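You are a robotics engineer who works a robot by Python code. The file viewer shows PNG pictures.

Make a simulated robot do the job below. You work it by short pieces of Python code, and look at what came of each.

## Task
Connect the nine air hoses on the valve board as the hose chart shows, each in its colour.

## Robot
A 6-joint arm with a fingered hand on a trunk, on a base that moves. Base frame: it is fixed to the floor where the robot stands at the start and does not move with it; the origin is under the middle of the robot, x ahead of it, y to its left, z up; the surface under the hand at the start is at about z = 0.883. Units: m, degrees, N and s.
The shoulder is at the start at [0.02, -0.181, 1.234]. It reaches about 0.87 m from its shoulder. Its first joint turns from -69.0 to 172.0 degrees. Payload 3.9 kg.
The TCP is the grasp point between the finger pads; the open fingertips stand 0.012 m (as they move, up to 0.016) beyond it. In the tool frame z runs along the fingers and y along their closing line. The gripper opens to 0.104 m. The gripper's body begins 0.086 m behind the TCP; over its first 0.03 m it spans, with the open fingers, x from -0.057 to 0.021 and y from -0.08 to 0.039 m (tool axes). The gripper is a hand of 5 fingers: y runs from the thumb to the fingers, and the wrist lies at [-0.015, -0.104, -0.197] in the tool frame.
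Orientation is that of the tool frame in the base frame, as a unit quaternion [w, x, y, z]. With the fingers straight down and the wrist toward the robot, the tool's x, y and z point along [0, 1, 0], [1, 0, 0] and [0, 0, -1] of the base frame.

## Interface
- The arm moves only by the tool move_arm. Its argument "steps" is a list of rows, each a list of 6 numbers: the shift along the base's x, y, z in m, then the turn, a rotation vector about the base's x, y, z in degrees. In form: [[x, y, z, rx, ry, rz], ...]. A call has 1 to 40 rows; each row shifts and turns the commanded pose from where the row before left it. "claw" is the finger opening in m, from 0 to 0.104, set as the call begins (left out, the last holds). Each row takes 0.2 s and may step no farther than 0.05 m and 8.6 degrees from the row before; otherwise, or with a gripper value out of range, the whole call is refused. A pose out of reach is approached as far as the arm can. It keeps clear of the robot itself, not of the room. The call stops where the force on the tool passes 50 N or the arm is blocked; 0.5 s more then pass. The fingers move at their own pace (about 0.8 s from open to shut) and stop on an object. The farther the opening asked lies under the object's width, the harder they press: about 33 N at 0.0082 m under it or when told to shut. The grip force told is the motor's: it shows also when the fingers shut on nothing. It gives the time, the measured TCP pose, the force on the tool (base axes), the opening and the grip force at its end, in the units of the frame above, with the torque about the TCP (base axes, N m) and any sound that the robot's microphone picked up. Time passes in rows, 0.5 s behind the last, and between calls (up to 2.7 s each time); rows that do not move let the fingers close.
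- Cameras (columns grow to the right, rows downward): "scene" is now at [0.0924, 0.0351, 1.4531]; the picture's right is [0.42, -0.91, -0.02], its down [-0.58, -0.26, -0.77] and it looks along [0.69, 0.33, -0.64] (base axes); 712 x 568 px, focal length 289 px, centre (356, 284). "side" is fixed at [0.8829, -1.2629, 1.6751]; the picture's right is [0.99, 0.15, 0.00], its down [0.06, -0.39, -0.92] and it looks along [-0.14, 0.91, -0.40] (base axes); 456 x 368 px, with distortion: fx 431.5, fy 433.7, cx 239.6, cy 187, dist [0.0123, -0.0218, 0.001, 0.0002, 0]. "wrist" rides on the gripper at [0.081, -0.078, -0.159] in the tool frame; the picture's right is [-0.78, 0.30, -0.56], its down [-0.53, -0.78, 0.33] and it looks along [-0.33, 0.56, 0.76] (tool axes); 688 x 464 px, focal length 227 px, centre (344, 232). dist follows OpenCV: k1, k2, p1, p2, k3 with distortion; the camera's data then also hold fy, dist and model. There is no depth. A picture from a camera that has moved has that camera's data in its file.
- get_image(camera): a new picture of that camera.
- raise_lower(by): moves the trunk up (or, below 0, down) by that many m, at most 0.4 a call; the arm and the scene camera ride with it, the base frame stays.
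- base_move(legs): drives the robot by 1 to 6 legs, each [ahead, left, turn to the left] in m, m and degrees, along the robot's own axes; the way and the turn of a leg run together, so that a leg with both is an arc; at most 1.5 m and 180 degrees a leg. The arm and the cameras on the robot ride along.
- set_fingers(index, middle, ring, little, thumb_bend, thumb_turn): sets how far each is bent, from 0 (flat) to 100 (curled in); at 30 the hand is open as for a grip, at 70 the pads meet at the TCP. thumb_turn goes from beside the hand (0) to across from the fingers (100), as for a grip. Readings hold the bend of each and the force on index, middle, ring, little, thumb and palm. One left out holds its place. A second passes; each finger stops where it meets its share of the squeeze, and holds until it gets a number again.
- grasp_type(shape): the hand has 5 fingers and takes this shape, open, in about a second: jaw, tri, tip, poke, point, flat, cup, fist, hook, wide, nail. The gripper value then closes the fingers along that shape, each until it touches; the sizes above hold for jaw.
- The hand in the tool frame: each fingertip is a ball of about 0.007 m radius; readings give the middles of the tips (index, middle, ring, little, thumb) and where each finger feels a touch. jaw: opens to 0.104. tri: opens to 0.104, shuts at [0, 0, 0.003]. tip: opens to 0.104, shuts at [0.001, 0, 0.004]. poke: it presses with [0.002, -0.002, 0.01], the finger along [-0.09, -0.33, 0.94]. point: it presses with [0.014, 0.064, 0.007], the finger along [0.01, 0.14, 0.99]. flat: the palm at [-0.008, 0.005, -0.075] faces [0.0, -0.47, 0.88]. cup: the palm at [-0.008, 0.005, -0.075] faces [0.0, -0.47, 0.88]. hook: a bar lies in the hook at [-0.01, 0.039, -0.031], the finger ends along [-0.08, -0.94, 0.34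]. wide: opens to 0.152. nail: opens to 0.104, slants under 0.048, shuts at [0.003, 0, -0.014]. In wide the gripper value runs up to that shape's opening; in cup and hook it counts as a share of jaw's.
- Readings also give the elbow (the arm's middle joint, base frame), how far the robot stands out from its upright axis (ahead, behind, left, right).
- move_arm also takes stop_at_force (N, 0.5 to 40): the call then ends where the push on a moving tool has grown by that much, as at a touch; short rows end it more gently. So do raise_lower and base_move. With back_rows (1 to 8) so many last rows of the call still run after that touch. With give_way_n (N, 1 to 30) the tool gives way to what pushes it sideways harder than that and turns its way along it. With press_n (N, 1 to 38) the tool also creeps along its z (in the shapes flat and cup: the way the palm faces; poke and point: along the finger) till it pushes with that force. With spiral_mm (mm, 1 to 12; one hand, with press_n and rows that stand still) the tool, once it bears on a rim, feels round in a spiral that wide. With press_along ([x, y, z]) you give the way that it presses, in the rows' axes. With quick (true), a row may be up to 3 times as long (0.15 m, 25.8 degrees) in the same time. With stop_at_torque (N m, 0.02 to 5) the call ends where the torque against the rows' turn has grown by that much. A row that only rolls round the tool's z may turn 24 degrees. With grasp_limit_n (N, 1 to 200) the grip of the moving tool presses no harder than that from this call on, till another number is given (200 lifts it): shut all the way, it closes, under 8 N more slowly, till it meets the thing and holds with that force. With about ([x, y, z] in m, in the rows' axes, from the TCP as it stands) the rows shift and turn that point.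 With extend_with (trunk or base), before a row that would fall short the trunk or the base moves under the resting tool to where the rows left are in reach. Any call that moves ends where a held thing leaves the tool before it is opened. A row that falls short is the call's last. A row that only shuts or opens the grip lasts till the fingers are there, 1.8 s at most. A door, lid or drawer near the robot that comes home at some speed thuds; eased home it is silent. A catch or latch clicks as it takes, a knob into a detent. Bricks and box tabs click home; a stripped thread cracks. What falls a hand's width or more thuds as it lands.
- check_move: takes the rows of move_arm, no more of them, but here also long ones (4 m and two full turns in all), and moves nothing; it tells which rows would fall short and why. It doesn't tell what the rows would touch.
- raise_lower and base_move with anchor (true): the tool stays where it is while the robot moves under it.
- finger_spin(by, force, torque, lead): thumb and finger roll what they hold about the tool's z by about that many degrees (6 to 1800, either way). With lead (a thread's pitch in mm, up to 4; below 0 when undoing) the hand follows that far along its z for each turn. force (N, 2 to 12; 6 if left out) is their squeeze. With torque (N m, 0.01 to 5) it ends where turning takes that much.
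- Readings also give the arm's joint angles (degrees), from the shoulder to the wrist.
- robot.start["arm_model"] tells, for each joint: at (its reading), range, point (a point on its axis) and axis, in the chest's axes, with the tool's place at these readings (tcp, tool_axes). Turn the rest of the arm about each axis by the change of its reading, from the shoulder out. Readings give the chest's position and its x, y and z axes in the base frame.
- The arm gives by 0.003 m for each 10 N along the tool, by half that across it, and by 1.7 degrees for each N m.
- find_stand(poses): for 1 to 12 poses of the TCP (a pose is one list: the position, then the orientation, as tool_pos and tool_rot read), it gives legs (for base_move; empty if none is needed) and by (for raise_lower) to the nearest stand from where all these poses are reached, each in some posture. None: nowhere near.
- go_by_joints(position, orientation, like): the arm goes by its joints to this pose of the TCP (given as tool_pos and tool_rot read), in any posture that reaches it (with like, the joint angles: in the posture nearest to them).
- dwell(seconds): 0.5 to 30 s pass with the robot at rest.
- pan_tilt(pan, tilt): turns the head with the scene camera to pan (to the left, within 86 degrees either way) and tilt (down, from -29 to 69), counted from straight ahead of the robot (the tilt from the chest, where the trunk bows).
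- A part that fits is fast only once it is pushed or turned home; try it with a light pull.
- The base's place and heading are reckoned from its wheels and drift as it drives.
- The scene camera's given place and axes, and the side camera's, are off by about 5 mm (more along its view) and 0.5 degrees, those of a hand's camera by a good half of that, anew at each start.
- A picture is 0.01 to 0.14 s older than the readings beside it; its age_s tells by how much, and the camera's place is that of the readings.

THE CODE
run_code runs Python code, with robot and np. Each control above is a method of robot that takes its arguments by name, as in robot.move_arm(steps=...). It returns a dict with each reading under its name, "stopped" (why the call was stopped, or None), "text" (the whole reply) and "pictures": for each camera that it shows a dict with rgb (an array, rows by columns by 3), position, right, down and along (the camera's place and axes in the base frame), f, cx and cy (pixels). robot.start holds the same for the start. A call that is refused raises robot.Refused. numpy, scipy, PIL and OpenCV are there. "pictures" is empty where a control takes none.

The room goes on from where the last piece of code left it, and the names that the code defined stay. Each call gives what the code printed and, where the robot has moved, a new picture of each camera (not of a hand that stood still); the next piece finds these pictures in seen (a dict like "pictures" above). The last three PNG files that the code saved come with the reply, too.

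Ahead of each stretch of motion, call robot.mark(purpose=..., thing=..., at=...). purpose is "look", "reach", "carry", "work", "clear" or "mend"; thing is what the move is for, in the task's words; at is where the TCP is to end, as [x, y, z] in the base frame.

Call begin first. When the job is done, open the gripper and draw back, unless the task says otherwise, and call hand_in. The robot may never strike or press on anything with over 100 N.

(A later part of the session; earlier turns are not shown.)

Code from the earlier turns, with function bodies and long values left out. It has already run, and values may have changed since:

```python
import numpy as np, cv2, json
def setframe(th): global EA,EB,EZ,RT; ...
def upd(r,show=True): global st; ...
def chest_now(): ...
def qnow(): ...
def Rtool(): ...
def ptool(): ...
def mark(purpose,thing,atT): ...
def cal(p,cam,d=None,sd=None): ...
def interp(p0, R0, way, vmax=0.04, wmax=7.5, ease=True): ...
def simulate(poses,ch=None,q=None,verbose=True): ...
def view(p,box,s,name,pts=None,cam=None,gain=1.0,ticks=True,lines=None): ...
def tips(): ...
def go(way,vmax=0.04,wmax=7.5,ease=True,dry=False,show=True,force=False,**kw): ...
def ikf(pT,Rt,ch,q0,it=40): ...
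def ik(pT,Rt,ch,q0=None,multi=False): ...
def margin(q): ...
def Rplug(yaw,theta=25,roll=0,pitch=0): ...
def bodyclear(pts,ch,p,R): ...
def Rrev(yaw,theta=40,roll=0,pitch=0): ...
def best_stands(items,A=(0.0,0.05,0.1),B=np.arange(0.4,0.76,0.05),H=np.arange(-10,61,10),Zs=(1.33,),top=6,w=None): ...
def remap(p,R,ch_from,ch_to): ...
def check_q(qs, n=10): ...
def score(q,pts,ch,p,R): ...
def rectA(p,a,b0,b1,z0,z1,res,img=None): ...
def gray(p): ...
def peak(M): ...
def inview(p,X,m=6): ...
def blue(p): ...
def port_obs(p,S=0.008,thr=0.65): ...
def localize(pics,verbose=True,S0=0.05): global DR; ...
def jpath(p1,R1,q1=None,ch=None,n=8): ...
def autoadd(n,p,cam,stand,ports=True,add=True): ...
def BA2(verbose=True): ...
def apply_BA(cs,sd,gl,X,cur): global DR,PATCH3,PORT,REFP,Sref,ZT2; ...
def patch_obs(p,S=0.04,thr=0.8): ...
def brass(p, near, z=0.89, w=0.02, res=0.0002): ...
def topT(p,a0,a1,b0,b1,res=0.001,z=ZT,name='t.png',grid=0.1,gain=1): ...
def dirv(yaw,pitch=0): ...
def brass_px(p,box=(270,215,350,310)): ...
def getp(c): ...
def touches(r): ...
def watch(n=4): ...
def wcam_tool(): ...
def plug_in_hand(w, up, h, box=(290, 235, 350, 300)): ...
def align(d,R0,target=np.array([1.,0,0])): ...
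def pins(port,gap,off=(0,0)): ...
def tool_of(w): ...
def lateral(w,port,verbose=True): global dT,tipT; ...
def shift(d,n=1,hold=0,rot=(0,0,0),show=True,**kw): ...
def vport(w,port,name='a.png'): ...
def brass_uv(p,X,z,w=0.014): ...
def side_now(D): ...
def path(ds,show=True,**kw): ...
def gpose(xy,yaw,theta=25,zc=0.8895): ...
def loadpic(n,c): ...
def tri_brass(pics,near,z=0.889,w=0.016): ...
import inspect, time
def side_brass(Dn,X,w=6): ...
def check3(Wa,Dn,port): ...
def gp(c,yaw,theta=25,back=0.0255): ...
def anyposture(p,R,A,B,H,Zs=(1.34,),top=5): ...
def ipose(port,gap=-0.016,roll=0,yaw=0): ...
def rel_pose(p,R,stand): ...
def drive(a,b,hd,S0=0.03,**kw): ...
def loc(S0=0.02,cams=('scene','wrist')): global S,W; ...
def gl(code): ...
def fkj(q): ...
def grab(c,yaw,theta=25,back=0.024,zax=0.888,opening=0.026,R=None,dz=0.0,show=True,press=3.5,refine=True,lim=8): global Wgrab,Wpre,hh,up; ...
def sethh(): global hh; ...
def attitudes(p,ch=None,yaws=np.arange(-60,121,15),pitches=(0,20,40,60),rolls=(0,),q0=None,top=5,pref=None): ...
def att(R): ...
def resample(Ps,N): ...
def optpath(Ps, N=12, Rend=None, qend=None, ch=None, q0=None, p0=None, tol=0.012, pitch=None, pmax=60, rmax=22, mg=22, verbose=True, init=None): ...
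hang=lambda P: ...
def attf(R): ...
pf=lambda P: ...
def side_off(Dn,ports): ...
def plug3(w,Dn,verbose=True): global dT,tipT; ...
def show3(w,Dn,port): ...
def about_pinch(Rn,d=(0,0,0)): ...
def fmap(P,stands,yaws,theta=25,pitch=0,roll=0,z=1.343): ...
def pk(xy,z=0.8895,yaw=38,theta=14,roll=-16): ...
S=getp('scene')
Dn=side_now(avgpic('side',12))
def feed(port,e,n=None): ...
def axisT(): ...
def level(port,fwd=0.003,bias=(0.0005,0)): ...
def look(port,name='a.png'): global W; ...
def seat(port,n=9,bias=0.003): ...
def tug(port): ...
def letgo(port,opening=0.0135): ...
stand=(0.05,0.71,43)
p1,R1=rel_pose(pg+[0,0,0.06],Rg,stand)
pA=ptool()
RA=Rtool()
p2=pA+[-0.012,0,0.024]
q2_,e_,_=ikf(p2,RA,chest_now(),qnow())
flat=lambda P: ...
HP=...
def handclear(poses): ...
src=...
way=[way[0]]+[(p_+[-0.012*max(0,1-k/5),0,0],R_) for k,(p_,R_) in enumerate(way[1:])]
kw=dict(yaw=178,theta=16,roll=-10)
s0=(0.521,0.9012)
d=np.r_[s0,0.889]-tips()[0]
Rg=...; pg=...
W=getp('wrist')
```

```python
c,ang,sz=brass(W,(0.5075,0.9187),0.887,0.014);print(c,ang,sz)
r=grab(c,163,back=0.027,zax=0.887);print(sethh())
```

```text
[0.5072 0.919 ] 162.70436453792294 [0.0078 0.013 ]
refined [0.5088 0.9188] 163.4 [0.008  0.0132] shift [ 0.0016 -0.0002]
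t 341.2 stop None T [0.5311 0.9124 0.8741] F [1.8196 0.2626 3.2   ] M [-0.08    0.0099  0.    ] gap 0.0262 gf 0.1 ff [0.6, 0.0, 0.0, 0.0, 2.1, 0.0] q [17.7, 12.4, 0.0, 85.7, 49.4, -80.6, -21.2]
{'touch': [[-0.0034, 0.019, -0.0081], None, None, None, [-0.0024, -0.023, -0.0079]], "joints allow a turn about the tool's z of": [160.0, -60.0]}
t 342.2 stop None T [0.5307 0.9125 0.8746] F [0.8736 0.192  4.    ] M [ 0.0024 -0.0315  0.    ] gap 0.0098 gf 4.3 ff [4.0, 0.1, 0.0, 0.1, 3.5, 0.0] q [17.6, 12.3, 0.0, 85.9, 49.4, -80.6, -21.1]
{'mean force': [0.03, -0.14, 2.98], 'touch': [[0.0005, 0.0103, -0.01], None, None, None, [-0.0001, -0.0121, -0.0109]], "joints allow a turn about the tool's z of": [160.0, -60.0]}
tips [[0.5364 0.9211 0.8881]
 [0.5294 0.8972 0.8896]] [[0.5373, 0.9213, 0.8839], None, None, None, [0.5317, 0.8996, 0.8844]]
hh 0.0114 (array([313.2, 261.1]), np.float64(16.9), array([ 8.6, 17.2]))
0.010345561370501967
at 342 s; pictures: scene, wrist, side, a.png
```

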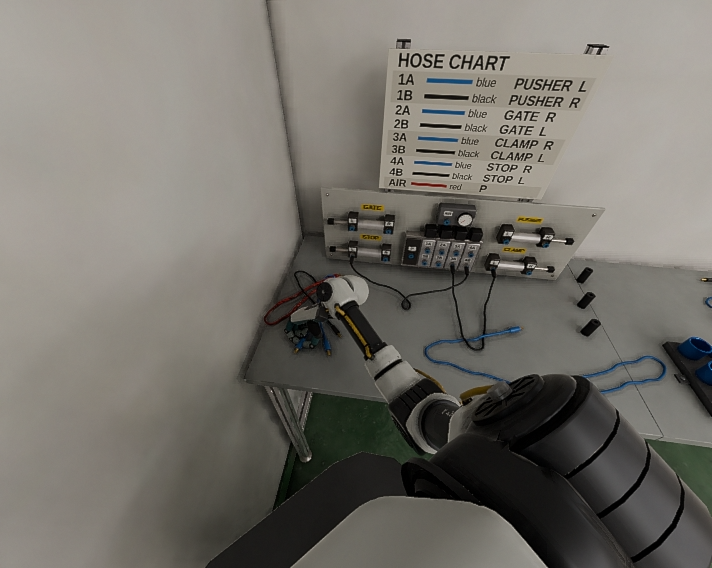

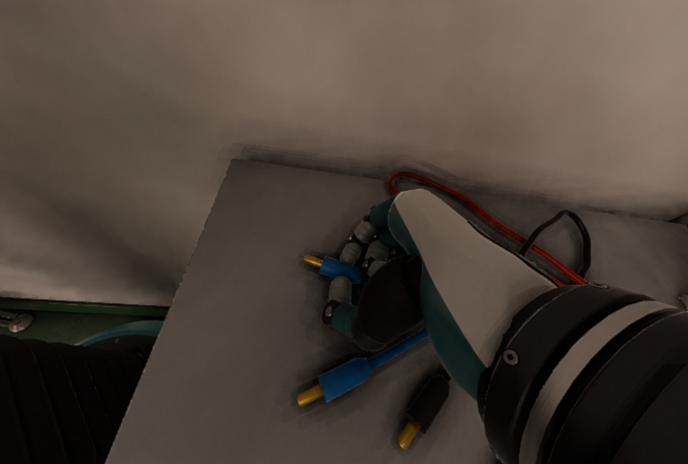

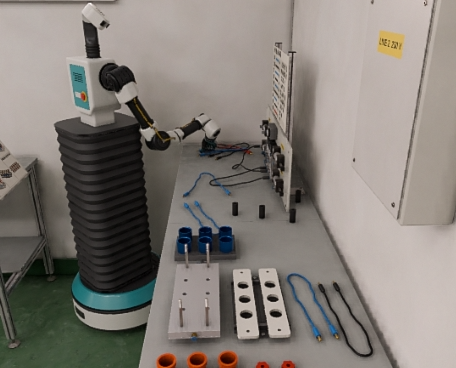

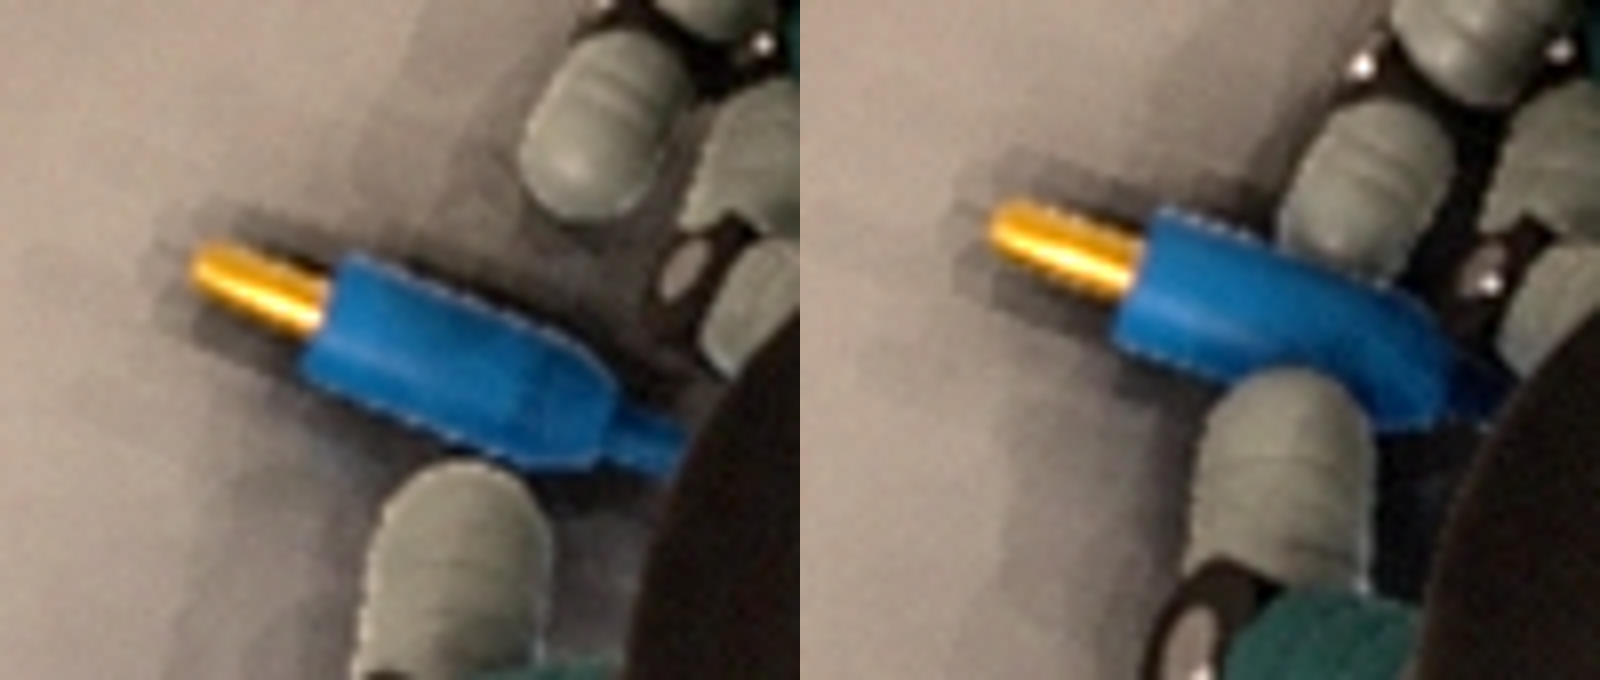

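```python
hh=0.0135
pf=lambda P:np.interp(P[2],[0.88,0.95,1.05,1.2,1.35],[0,15,50,75,85])
way,Qp=optpath([[0.535,0.905,0.92],[0.57,0.88,1.05],[0.63,0.85,1.22],[0.66,0.82,1.40]],N=11,pitch=pf,qend=[45,20,100,70,-70,60],tol=0.012)
print(go(way,dry=True))
```

```text
[0.538 0.906 0.923] [161  12  -1] [ 21  19  85  65 -84 -13] off 0.003 clr 0.13
[0.549 0.896 0.971] [159  24   0] [ 24  26  82  80 -86  -5] off 0.001 clr 0.16
[0.561 0.886 1.019] [156  37   2] [ 26  31  78  93 -87   2] off 0.0 clr 0.19
[0.576 0.878 1.066] [154  49   3] [ 28  35  74 105 -87   9] off 0.0 clr 0.21
[0.592 0.869 1.113] [152  59   4] [ 31  38  71 115 -86  15] off 0.0 clr 0.22
[0.609 0.861 1.16 ] [152  67   4] [ 33  40  69 122 -86  20] off 0.0 clr 0.23
[0.625 0.852 1.206] [151  74   3] [ 36  42  67 129 -85  25] off 0.001 clr 0.24
[0.636 0.844 1.254] [151  78   1] [ 39  44  66 134 -85  28] off 0.0 clr 0.25
[0.644 0.837 1.303] [152  81  -1] [ 42  45  66 137 -84  32] off 0.001 clr 0.26
[0.652 0.829 1.351] [151  84  -4] [ 46  47  66 140 -82  35] off 0.001 clr 0.27
[0.66 0.82 1.4 ] [150  86  -6] [ 50  48  65 142 -80  37] off 0.0 clr 0.28
rows 18 err 0.0 qmin [ 18.  14.  66.  53. -87. -20.] qmax [ 50.  48.  85. 142. -80.  37.] qend [ 50.  48.  66. 142. -80.  37.] step 9.0 elbow minz 1.046 wrist max a,b 0.768 0.78
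    hand a<=0.764 (end 0.764) z>=0.892 b<=0.966 | cam a<=0.794
True
at 342 s; pictures: scene, wrist, side
```

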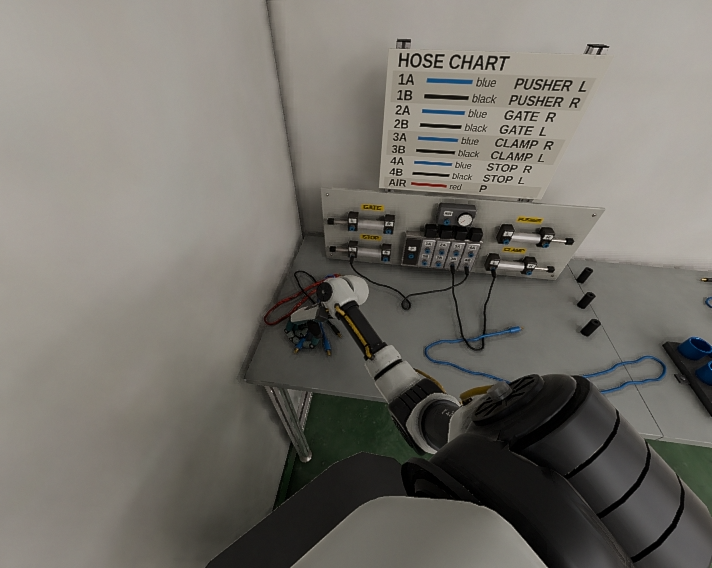

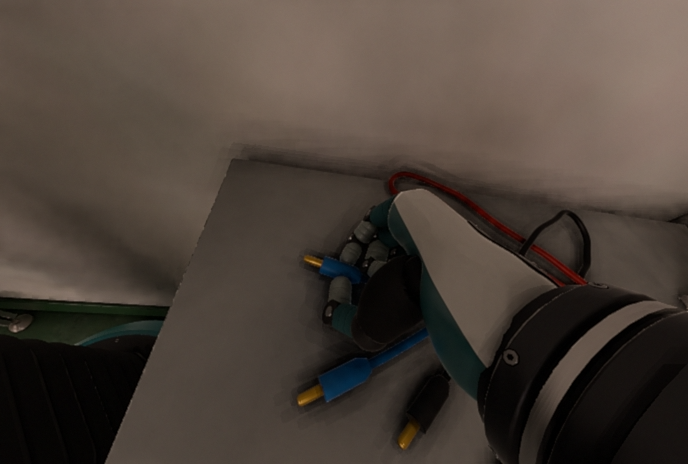

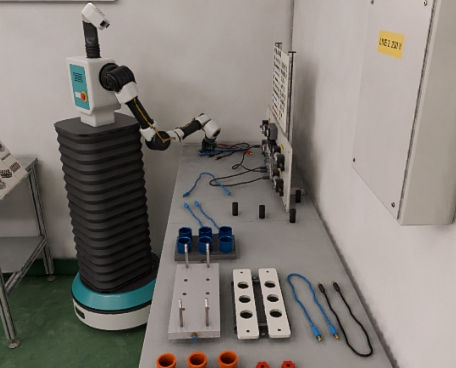

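```python
way,Qp=optpath([[0.535,0.905,0.92],[0.57,0.88,1.05],[0.63,0.85,1.22],[0.67,0.83,1.34]],N=10,pitch=pf,qend=[45,30,100,90,-70,60],tol=0.012,Rend=Rplug(105,pitch=82))
mark('carry','blue hose to port 4A',ipose('4A',0.012,8)[0])
r=go(way,vmax=0.035)
S=getp('scene');Dn=side_now(robot.get_image(camera='side')['pictures']['side']);W=getp('wrist');print(brass_px(W,(290,235,350,300)))
view(S,(230,150,450,390),4,'a.png',gain=1.3);view(Dn,(170,30,300,190),6,'b.png',gain=1.1)
```

```text
[0.538 0.906 0.922] [153  11  -4] [ 15  20  92  64 -75  -8] off 0.003 clr 0.13
[0.549 0.896 0.97 ] [144  24  -3] [ 12  28  96  77 -68   5] off 0.001 clr 0.17
[0.561 0.887 1.017] [136  36   0] [ 10  36  99  88 -61  18] off 0.001 clr 0.21
[0.575 0.878 1.064] [130  48   5] [  8  43 101  98 -53  30] off 0.001 clr 0.24
[0.591 0.87  1.11 ] [125  57  11] [  6  49 104 105 -45  41] off 0.001 clr 0.27
[0.608 0.863 1.156] [122  63  14] [  5  56 107 109 -38  51] off 0.002 clr 0.29
[0.625 0.858 1.201] [118  67  15] [  5  62 110 110 -30  60] off 0.005 clr 0.3
[0.642 0.853 1.247] [114  70  13] [  5  67 113 108 -22  68] off 0.008 clr 0.32
[0.658 0.846 1.292] [110  74   8] [  5  70 115 103 -11  74] off 0.009 clr 0.33
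[0.67 0.83 1.34] [105  82   0] [  3  73 116  96   4  80] off 0.0 clr 0.33
rows 19 err 0.001 qmin [  3.  14.  86.  52. -80. -19.] qmax [ 17.  74. 116. 117.   4.  86.] qend [  3.  72. 116.  95.   4.  80.] step 28.0 elbow minz 1.043 wrist max a,b 0.625 0.778
    hand a<=0.741 (end 0.741) z>=0.891 b<=0.965 | cam a<=0.668
would fall short: row 18, 19 (row 18: joint 4 at its end (1 is at the shoulder); short by 0.013 m and 3.0 degrees; another posture of the arm reaches the last pose; with extend_with the robot looks for a place from which the rows are in reach)
fingertips at the last pose, as now bent (base frame): [[0.488, 0.964, 1.336], [0.49, 0.932, 1.315], [0.488, 0.927, 1.297], [0.489, 0.924, 1.285], [0.467, 0.95, 1.336]]
Traceback (most recent call last):
  File "code155", line 4, in <module>
    r=go(way,vmax=0.035)
  File "code25", line 12, in go
    if not good and not force: raise RuntimeError('not moved')
                               ^^^^^^^^^^^^^^^^^^^^^^^^^^^^^^^
RuntimeError: not moved
at 342 s; pictures: scene, wrist, side
```

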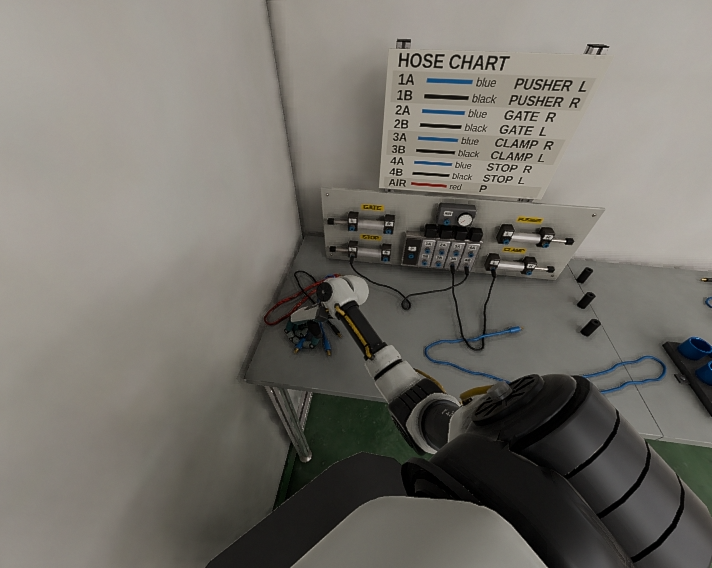

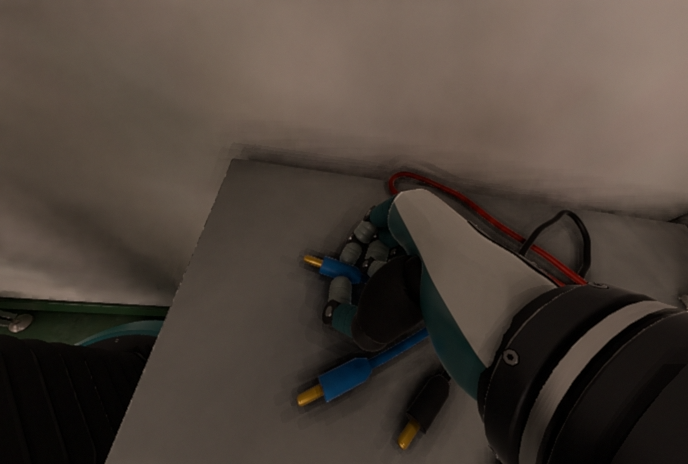

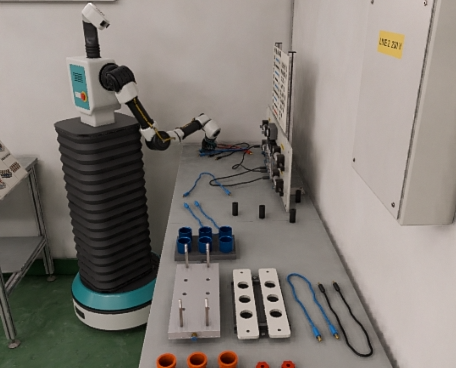

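```python
pf=lambda P:np.interp(P[2],[0.88,0.98,1.1,1.25],[0,10,35,55])
Rend=Rplug(0,roll=8)
Pw=[[0.535,0.905,0.92],[0.57,0.88,1.05],[0.63,0.85,1.22],[0.66,0.83,1.36],[0.63,0.81,1.49],[0.57,0.77,1.47],[0.56,0.58,1.35],[0.6,0.47,1.18],[0.70,0.44,1.05],[0.768,0.448,0.985]]
t0=time.time();way,Qp=optpath(Pw,N=26,pitch=pf,qend=[5,46,76,6,-85,133],tol=0.015,Rend=Rend,wp=20);print(time.time()-t0)
```

```text
[0.54  0.905 0.927] [147   0   2] [ 14  13  99  41 -81   0] off 0.004 clr 0.09
[0.552 0.895 0.979] [131   2   1] [ 11  15 111  33 -81  21] off 0.003 clr 0.1
[0.566 0.886 1.031] [114   7  -1] [  9  15 120  23 -80  40] off 0.003 clr 0.1
[0.582 0.877 1.082] [99 14 -4] [  8  15 126  14 -78  56] off 0.003 clr 0.1
[0.601 0.868 1.133] [85 24 -6] [  9  14 129   4 -76  70] off 0.003 clr 0.09
[0.619 0.859 1.183] [75 34 -6] [ 11  12 131  -5 -73  81] off 0.004 clr 0.08
[0.635 0.85  1.235] [66 44 -7] [ 14  10 130 -13 -70  89] off 0.003 clr 0.07
[0.647 0.842 1.287] [59 53 -9] [ 18   9 129 -20 -67  94] off 0.003 clr 0.07
[0.655 0.834 1.339] [ 54  61 -10] [ 23   8 128 -27 -64  98] off 0.001 clr 0.07
[0.653 0.827 1.392] [ 49  69 -12] [ 27   6 127 -33 -59 101] off 0.002 clr 0.07
[0.641 0.817 1.443] [ 44  79 -14] [ 31   4 126 -39 -54 105] off 0.001 clr 0.08
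[0.621 0.799 1.479] [ 39  86 -15] [ 32   3 127 -46 -50 109] off 0.012 clr 0.08
[0.6   0.767 1.477] [ 32  89 -15] [ 29   4 130 -55 -50 113] off 0.022 clr 0.07
[0.588 0.727 1.454] [ 22  88 -16] [ 23   6 133 -65 -55 118] off 0.022 clr 0.06
[0.58  0.685 1.421] [ 11  84 -15] [ 18   9 133 -75 -64 122] off 0.015 clr 0.07
[0.571 0.641 1.389] [  0  81 -13] [ 13  14 133 -82 -76 127] off 0.008 clr 0.09
[0.564 0.603 1.358] [ -8  80 -11] [  7  21 132 -84 -88 132] off 0.007 clr 0.1
[0.565 0.576 1.32 ] [-12  77 -11] [  0  27 130 -82 -97 138] off 0.014 clr 0.12
[0.575 0.555 1.275] [-14  73 -13] [  -7   32  127  -78 -104  145] off 0.022 clr 0.13
[0.588 0.533 1.228] [-14  68 -15] [ -14   35  123  -71 -108  151] off 0.029 clr 0.15
[0.605 0.51  1.18 ] [-14  60 -17] [ -18   38  119  -63 -110  155] off 0.036 clr 0.17
[0.635 0.491 1.136] [-12  51 -17] [ -19   42  115  -51 -110  158] off 0.032 clr 0.19
[0.671 0.473 1.093] [ -8  39 -18] [ -18   46  110  -37 -107  157] off 0.027 clr 0.23
[0.708 0.453 1.051] [ -3  25 -16] [ -16   51  104  -20 -103  154] off 0.022 clr 0.27
[0.742 0.444 1.015] [ 0 11 -8] [-11  56  97   1 -97 149] off 0.015 clr 0.29
[0.768 0.448 0.985] [0 0 8] [ -4  60  88  24 -90 143] off 0.0 clr 0.3
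64.74898767471313
at 342 s; pictures: none, as the robot has not moved
```

```python
r=go(way[:9],vmax=0.04)
S=getp('scene');Dn=side_now(robot.get_image(camera='side')['pictures']['side']);W=getp('wrist');print(brass_px(W,(290,235,350,300)))
view(S,(230,150,450,390),4,'a.png',gain=1.3);view(Dn,(170,30,300,190),6,'b.png',gain=1.1)
```

```text
rows 19 err 0.0 qmin [  8.   8.  88. -26. -80. -18.] qmax [ 23.  16. 130.  49. -63.  99.] qend [ 23.   8. 128. -26. -63.  99.] step 10.0 elbow minz 1.028 wrist max a,b 0.589 0.781
    hand a<=0.678 (end 0.678) z>=0.893 b<=0.965 | cam a<=0.511
t 346.7 stop None T [0.6603 0.8321 1.3353] F [ 0.3379 -0.7041 -0.5   ] M [ 0.0315  0.0024 -0.01  ] gap 0.0062 gf 8.2 ff [6.5, 0.0, 0.0, 0.0, 7.0, 0.0] q [22.6, 8.4, 0.0, 127.9, -26.3, -63.3, 98.8]
{'touch': [[0.0032, 0.0038, -0.0143], None, None, None, [0.0019, -0.008, -0.0147]], "joints allow a turn about the tool's z of": [60.0, -80.0]}
(array([321.3, 255.8]), np.float64(35.6), array([ 6.5, 17.4]))
at 348 s; pictures: scene, wrist, side, a.png, b.png
```

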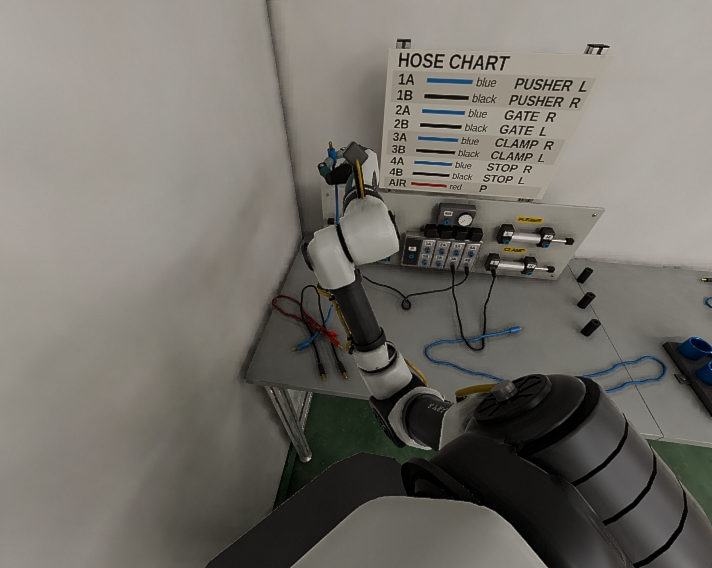

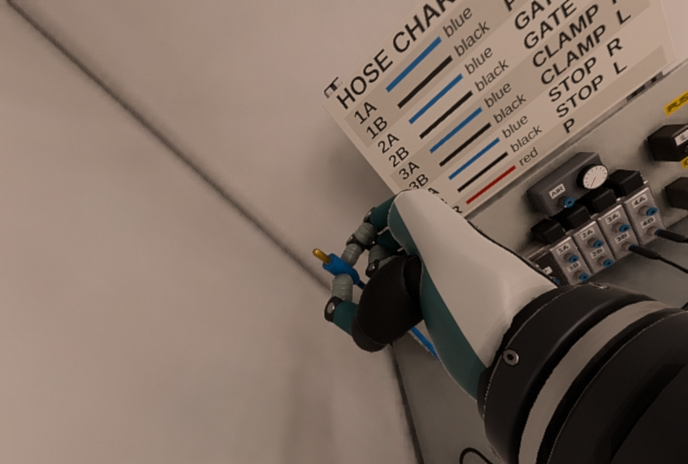

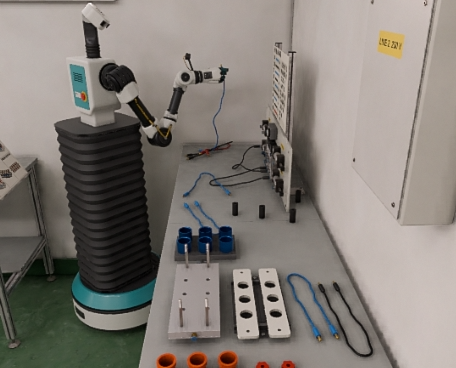

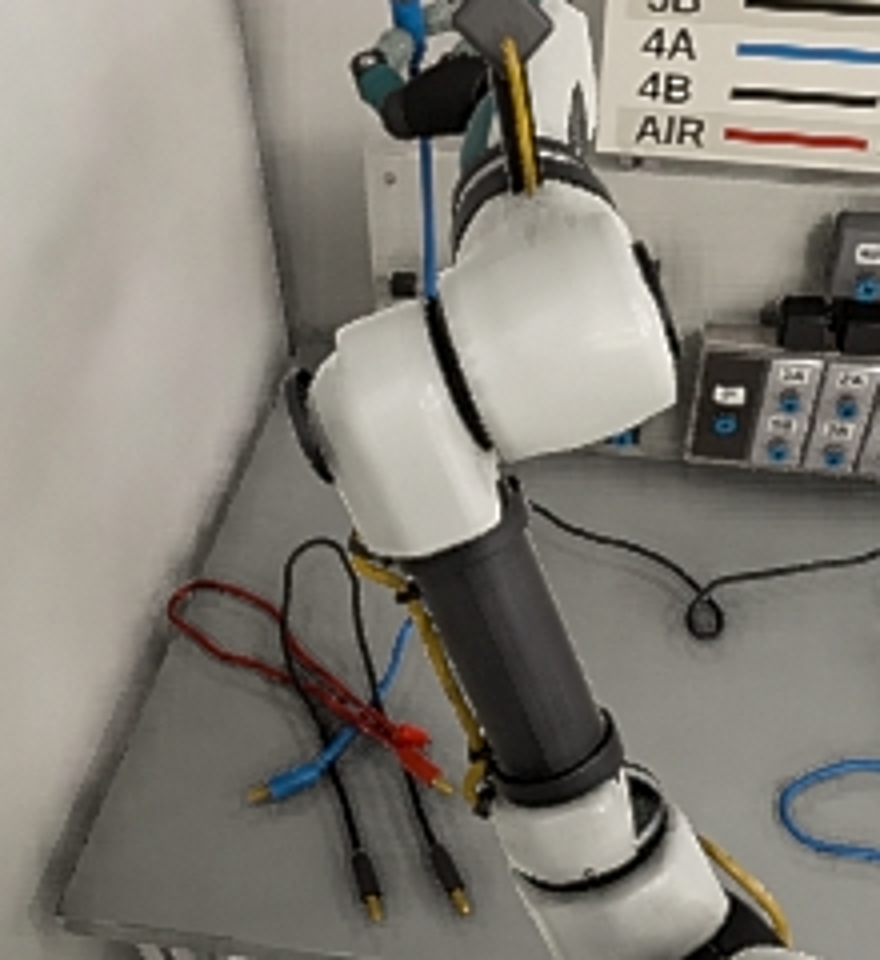

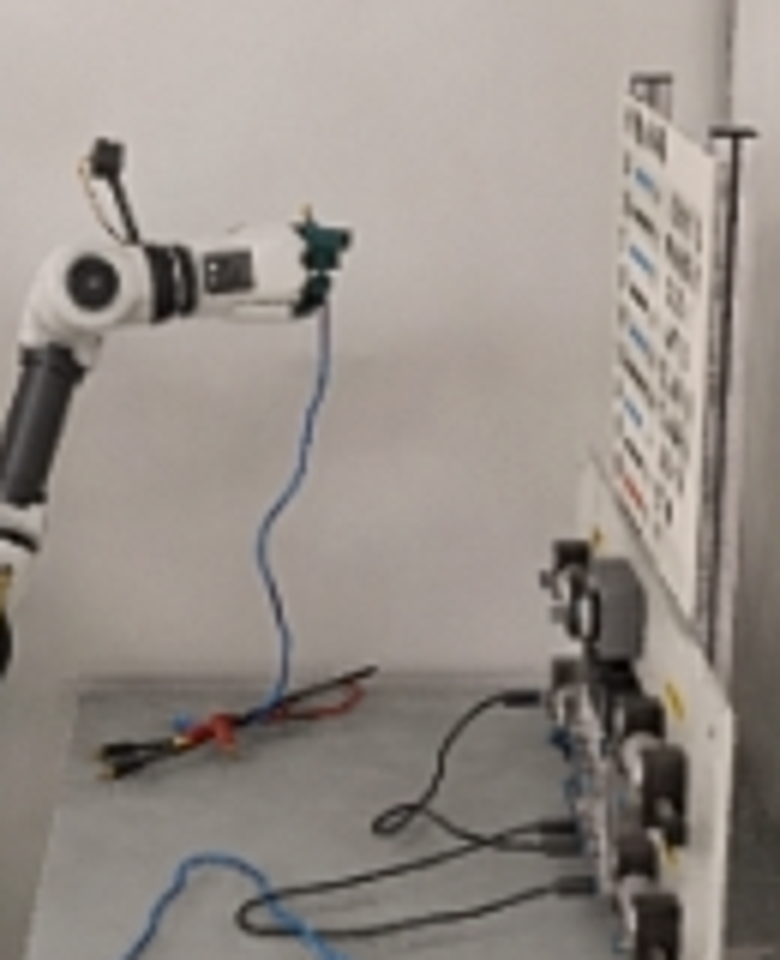

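```python
way,Qp=optpath([[0.75,0.74,1.30],[0.775,0.64,1.30],[0.775,0.56,1.33]],N=6,pitch=pf,qend=[15,25,110,-50,-70,120],tol=0.01,wp=20)
r=go(way,vmax=0.03)
S=getp('scene');Dn=side_now(robot.get_image(camera='side')['pictures']['side']);W=getp('wrist');print(brass_px(W,(290,235,350,300)))
view(S,(230,150,450,390),4,'a.png',gain=1.3);view(Dn,(170,30,300,190),6,'b.png',gain=1.1)
```

```text
[0.694 0.798 1.323] [46 57 -8] [ 24  15 123 -29 -69 106] off 0.002 clr 0.11
[0.729 0.759 1.308] [37 54 -6] [ 24  21 117 -32 -75 114] off 0.001 clr 0.14
[0.755 0.714 1.3  ] [28 52 -5] [ 25  27 113 -34 -80 120] off 0.001 clr 0.17
[0.77  0.663 1.3  ] [17 51 -6] [ 24  32 109 -37 -85 126] off 0.001 clr 0.19
[0.776 0.611 1.311] [ 7 53 -8] [ 24  38 106 -40 -90 130] off 0.001 clr 0.22
[0.775 0.56  1.33 ] [ -3  56 -10] [ 23  43 103 -43 -94 135] off 0.0 clr 0.24
rows 13 err 0.0 qmin [ 22.  11. 103. -43. -94. 101.] qmax [ 25.  43. 126. -26. -64. 135.] qend [ 23.  43. 103. -43. -94. 135.] step 4.0 elbow minz 1.052 wrist max a,b 0.584 0.732
    hand a<=0.772 (end 0.770) z>=1.258 b<=0.845 | cam a<=0.642
t 350.8 stop None T [0.7708 0.5591 1.3305] F [ 0.2664 -0.1704 -0.6   ] M [ 0.0048 -0.0218 -0.01  ] gap 0.0055 gf 8.1 ff [6.5, 0.0, 0.0, 0.1, 7.0, 0.0] q [22.9, 43.5, 0.0, 104.8, -42.8, -95.7, 133.9]
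{'touch': [[0.003, 0.0035, -0.0137], None, None, None, [0.0017, -0.0082, -0.0139]], "joints allow a turn about the tool's z of": [50.0, -40.0]}
(array([320.8, 255.8]), np.float64(33.0), array([ 6.5, 17. ]))
at 351 s; pictures: scene, wrist, side, a.png, b.png
```

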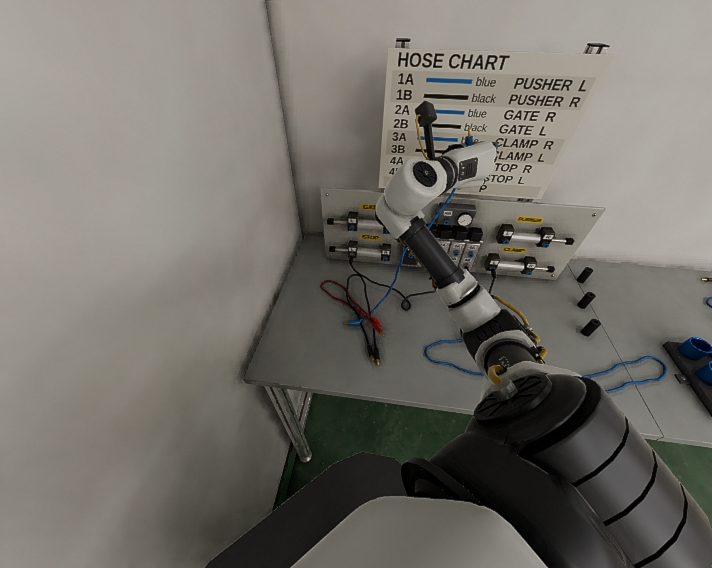

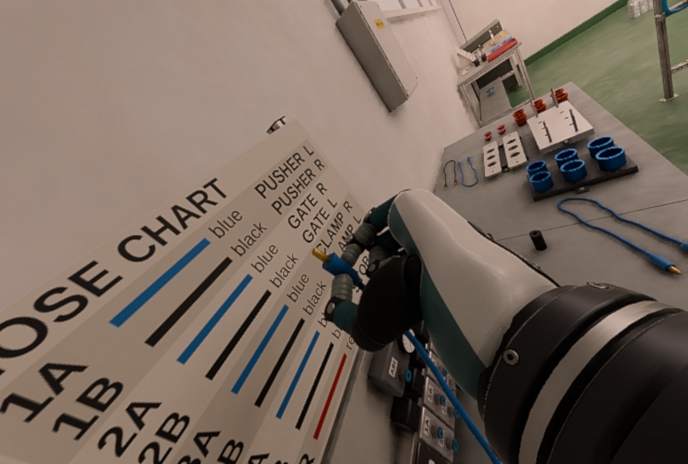

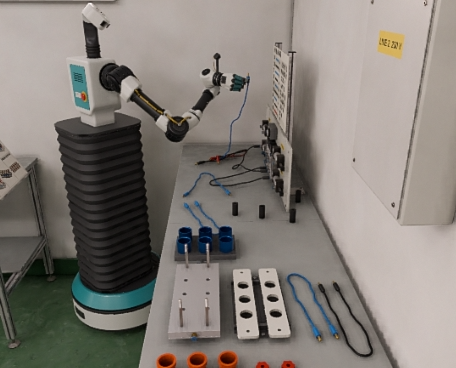

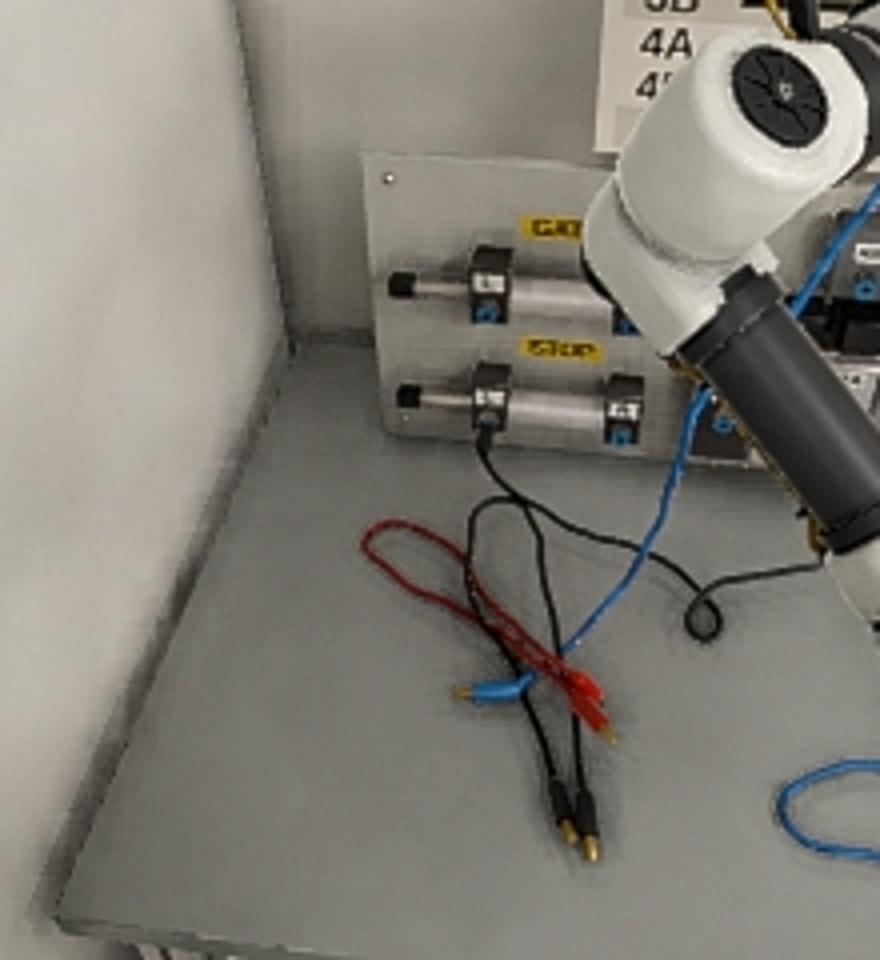

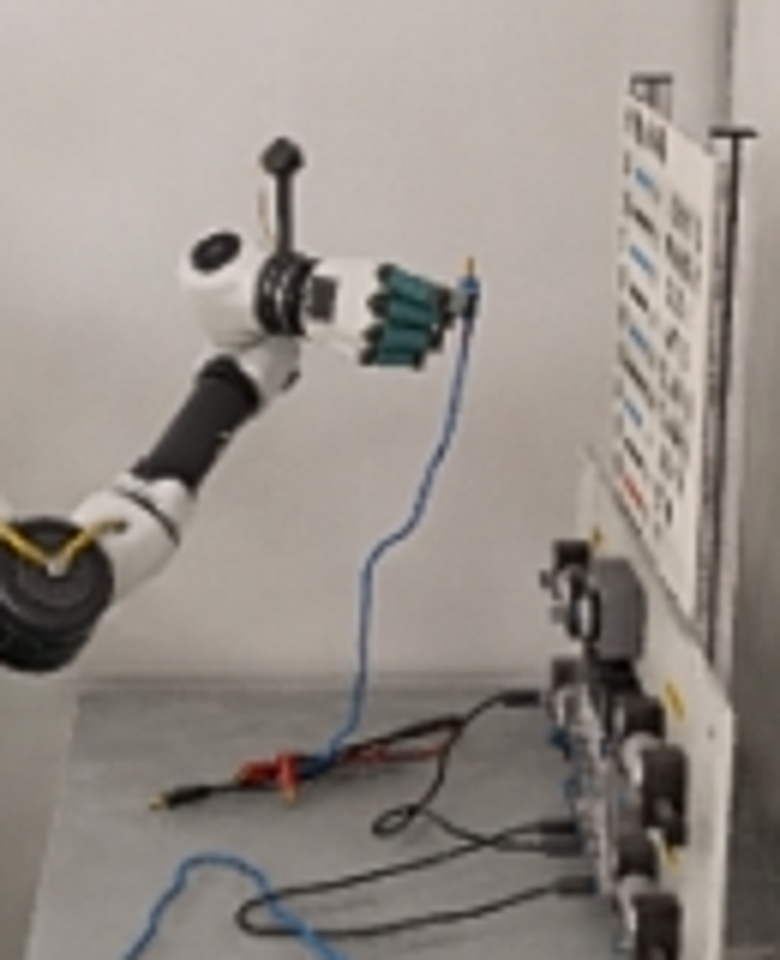

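```python
pf2=lambda P:80
way,Qp=optpath([[0.72,0.63,1.41],[0.67,0.68,1.47],[0.66,0.69,1.54]],N=6,pitch=pf2,qend=[35,20,120,-50,-70,110],tol=0.01,wp=20)
r=go(way,vmax=0.025)
S=getp('scene');Dn=side_now(robot.get_image(camera='side')['pictures']['side']);W=getp('wrist');print(brass_px(W,(290,235,350,300)))
view(S,(230,150,450,390),4,'a.png',gain=1.3);view(Dn,(170,20,300,190),6,'b.png',gain=1.1)
```

```text
[0.749 0.589 1.365] [ 3 62 -5] [ 24  42 111 -43 -93 136] off 0.001 clr 0.24
[0.729 0.617 1.396] [10 69 -2] [ 25  40 117 -42 -90 136] off 0.001 clr 0.22
[0.706 0.644 1.426] [18 74  0] [ 27  37 122 -40 -86 136] off 0.001 clr 0.21
[0.684 0.668 1.457] [25 80  0] [ 29  35 127 -38 -82 135] off 0.002 clr 0.21
[0.669 0.683 1.495] [31 85 -1] [ 33  34 128 -35 -77 133] off 0.002 clr 0.21
[0.66 0.69 1.54] [35 90 -3] [ 38  34 128 -32 -73 132] off 0.0 clr 0.22
rows 13 err 0.0 qmin [ 23.  34. 105. -43. -95. 132.] qmax [ 38.  43. 128. -32. -73. 137.] qend [ 38.  34. 128. -32. -73. 132.] step 3.0 elbow minz 1.118 wrist max a,b 0.574 0.685
    hand a<=0.761 (end 0.673) z>=1.292 b<=0.724 | cam a<=0.631
t 354.1 stop None T [0.6606 0.6922 1.5397] F [0.  0.  0.2] M [-0.0024 -0.0097  0.    ] gap 0.0068 gf 3.8 ff [4.5, 0.1, 0.0, 0.0, 4.6, 0.0] q [38.6, 33.3, 0.0, 127.8, -32.5, -72.8, 130.9]
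{'touch': [[0.0038, 0.0044, -0.0138], None, None, None, [0.0032, -0.0086, -0.0153]], "joints allow a turn about the tool's z of": [50.0, -40.0]}
(array([317.9, 258.1]), np.float64(26.9), array([ 6.1, 17.3]))
at 356 s; pictures: scene, wrist, side, a.png, b.png
```

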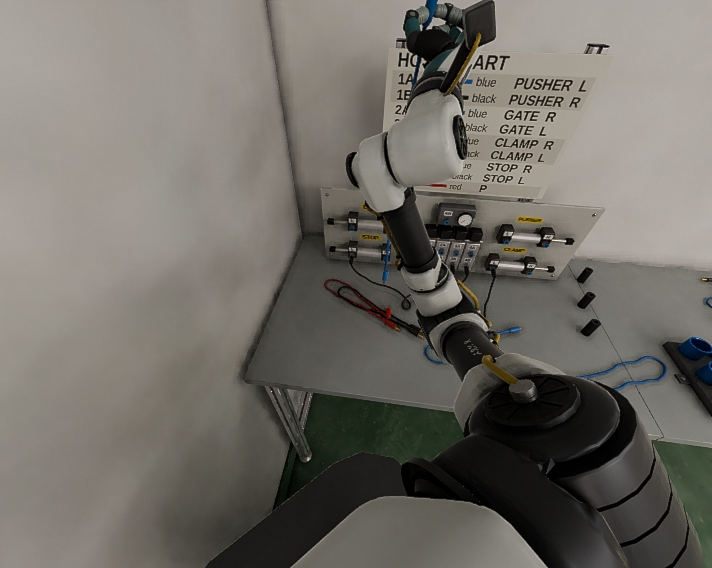

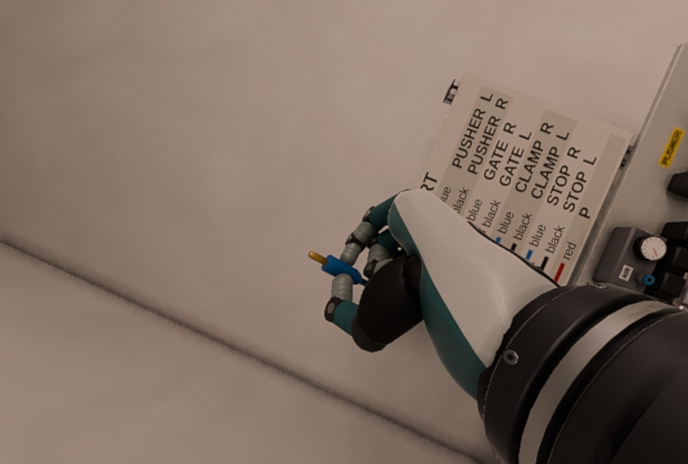

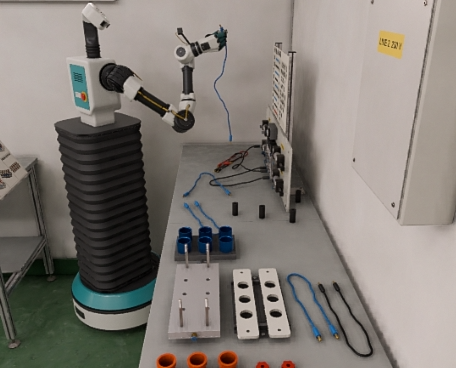

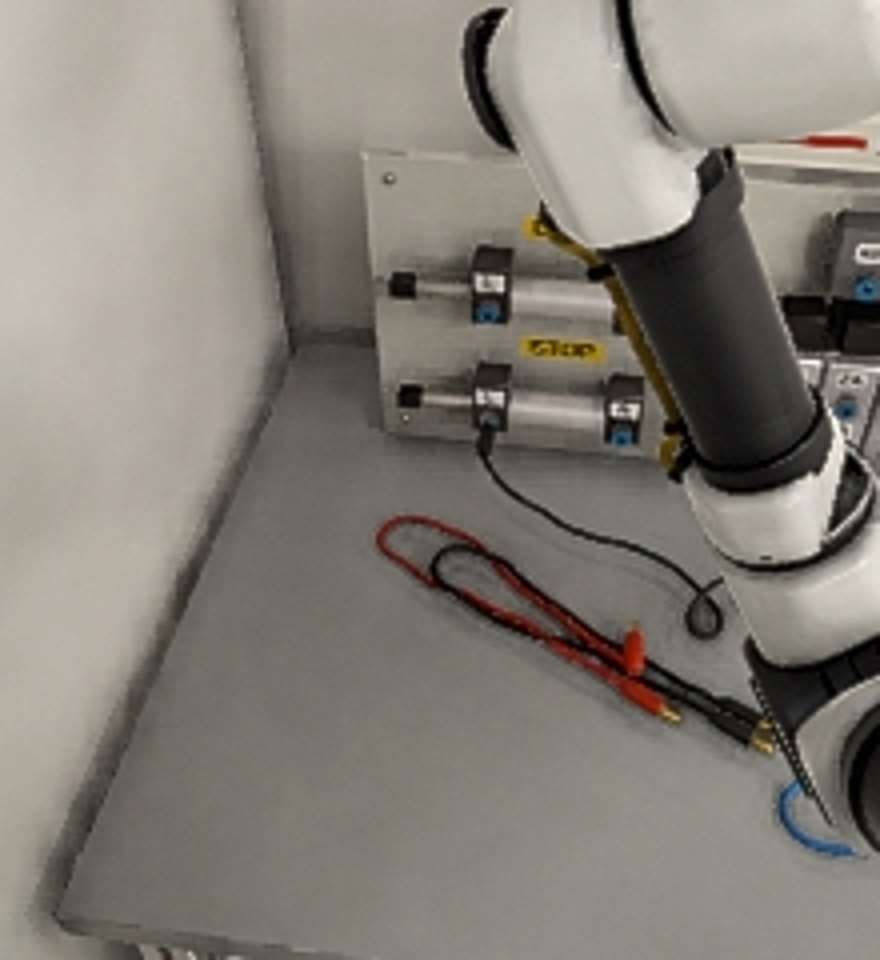

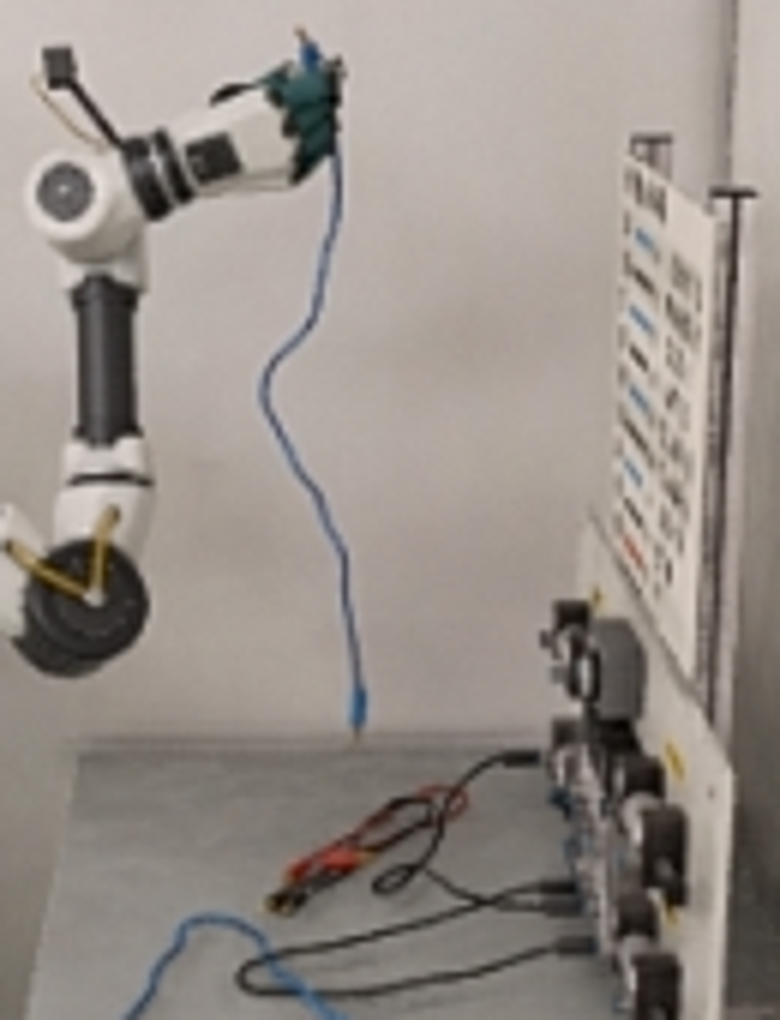

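```python
topT(seen_s:=cal(seen['scene'],'scene'),0.40,0.9,0.25,1.0,res=0.0006,z=0.887,name='t.png',grid=0.05,gain=1.5)
```

```text
at 356 s; pictures: t.png
```

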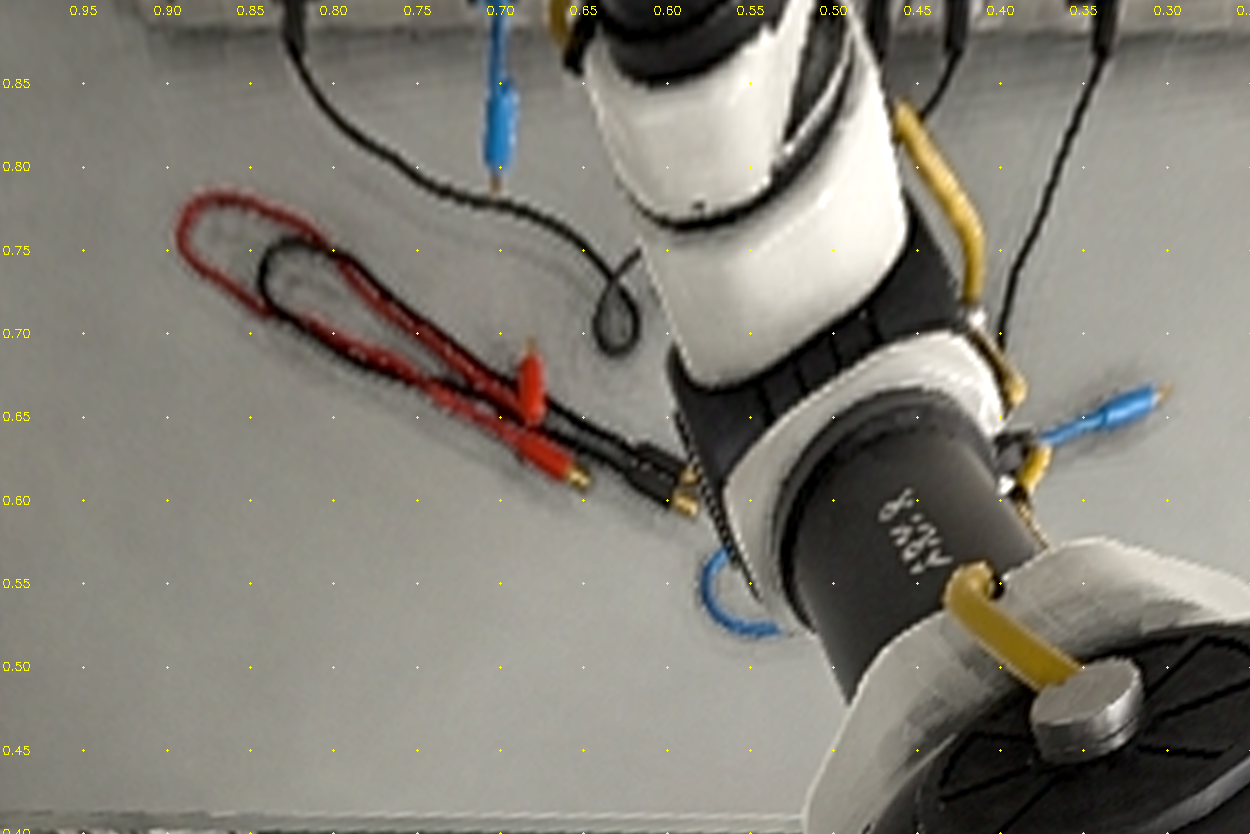

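```python
pf=lambda P:np.interp(P[2],[0.98,1.1,1.25,1.4],[0,35,70,88])
Rend=Rplug(0,roll=8)
Pw=[[0.60,0.82,1.53],[0.565,0.87,1.48],[0.56,0.80,1.43],[0.565,0.66,1.40],[0.58,0.54,1.34],[0.63,0.46,1.18],[0.70,0.44,1.06],[0.768,0.448,0.985]]
t0=time.time();way,Qp=optpath(Pw,N=20,pitch=pf,qend=[-4,60,88,24,-90,143],tol=0.012,Rend=Rend,wp=20);print(time.time()-t0)
```

```text
[0.64  0.739 1.538] [42 98 -7] [ 36  25 126 -37 -57 135] off 0.004 clr 0.18
[0.618 0.784 1.533] [ 50 104 -11] [ 33  17 124 -41 -41 138] off 0.002 clr 0.14
[0.596 0.823 1.52 ] [ 57 108 -14] [ 31  11 121 -45 -28 142] off 0.005 clr 0.1
[0.579 0.846 1.489] [ 61 107 -16] [ 26   7 121 -50 -21 146] off 0.014 clr 0.07
[0.568 0.836 1.46 ] [ 58 104 -16] [ 19   8 124 -57 -22 149] off 0.009 clr 0.07
[0.565 0.803 1.434] [ 48 101 -15] [ 13   9 128 -65 -30 151] off 0.005 clr 0.07
[0.565 0.756 1.421] [ 35  98 -14] [  9  13 131 -73 -43 151] off 0.004 clr 0.08
[0.567 0.704 1.41 ] [ 20  96 -13] [  7  17 132 -79 -57 150] off 0.004 clr 0.09
[0.568 0.654 1.397] [  7  95 -10] [  6  22 131 -83 -72 150] off 0.003 clr 0.11
[0.572 0.61  1.375] [-4 92 -8] [  4  28 129 -84 -86 150] off 0.001 clr 0.13
[0.576 0.575 1.351] [-12  88  -7] [  1  34 126 -82 -98 150] off 0.01 clr 0.15
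[0.587 0.55  1.319] [-18  84 -10] [  -2   38  123  -79 -106  151] off 0.02 clr 0.17
[0.603 0.528 1.275] [-21  77 -14] [  -7   41  118  -74 -110  152] off 0.02 clr 0.18
[0.619 0.507 1.23 ] [-22  71 -16] [ -11   42  114  -68 -113  155] off 0.022 clr 0.19
[0.636 0.488 1.185] [-21  62 -17] [ -13   42  111  -59 -114  158] off 0.025 clr 0.2
[0.658 0.473 1.141] [-17  52 -18] [ -15   44  109  -48 -112  159] off 0.021 clr 0.22
[0.685 0.46  1.096] [-11  39 -18] [ -16   47  106  -35 -108  158] off 0.018 clr 0.24
[0.713 0.447 1.053] [ -5  25 -16] [ -15   52  103  -18 -104  154] off 0.016 clr 0.27
[0.743 0.444 1.017] [ 0 11 -7] [-11  57  97   2 -98 149] off 0.011 clr 0.29
[0.768 0.448 0.985] [0 0 8] [ -4  60  88  24 -90 143] off 0.0 clr 0.3
13.123574495315552
at 356 s; pictures: none, as the robot has not moved
```

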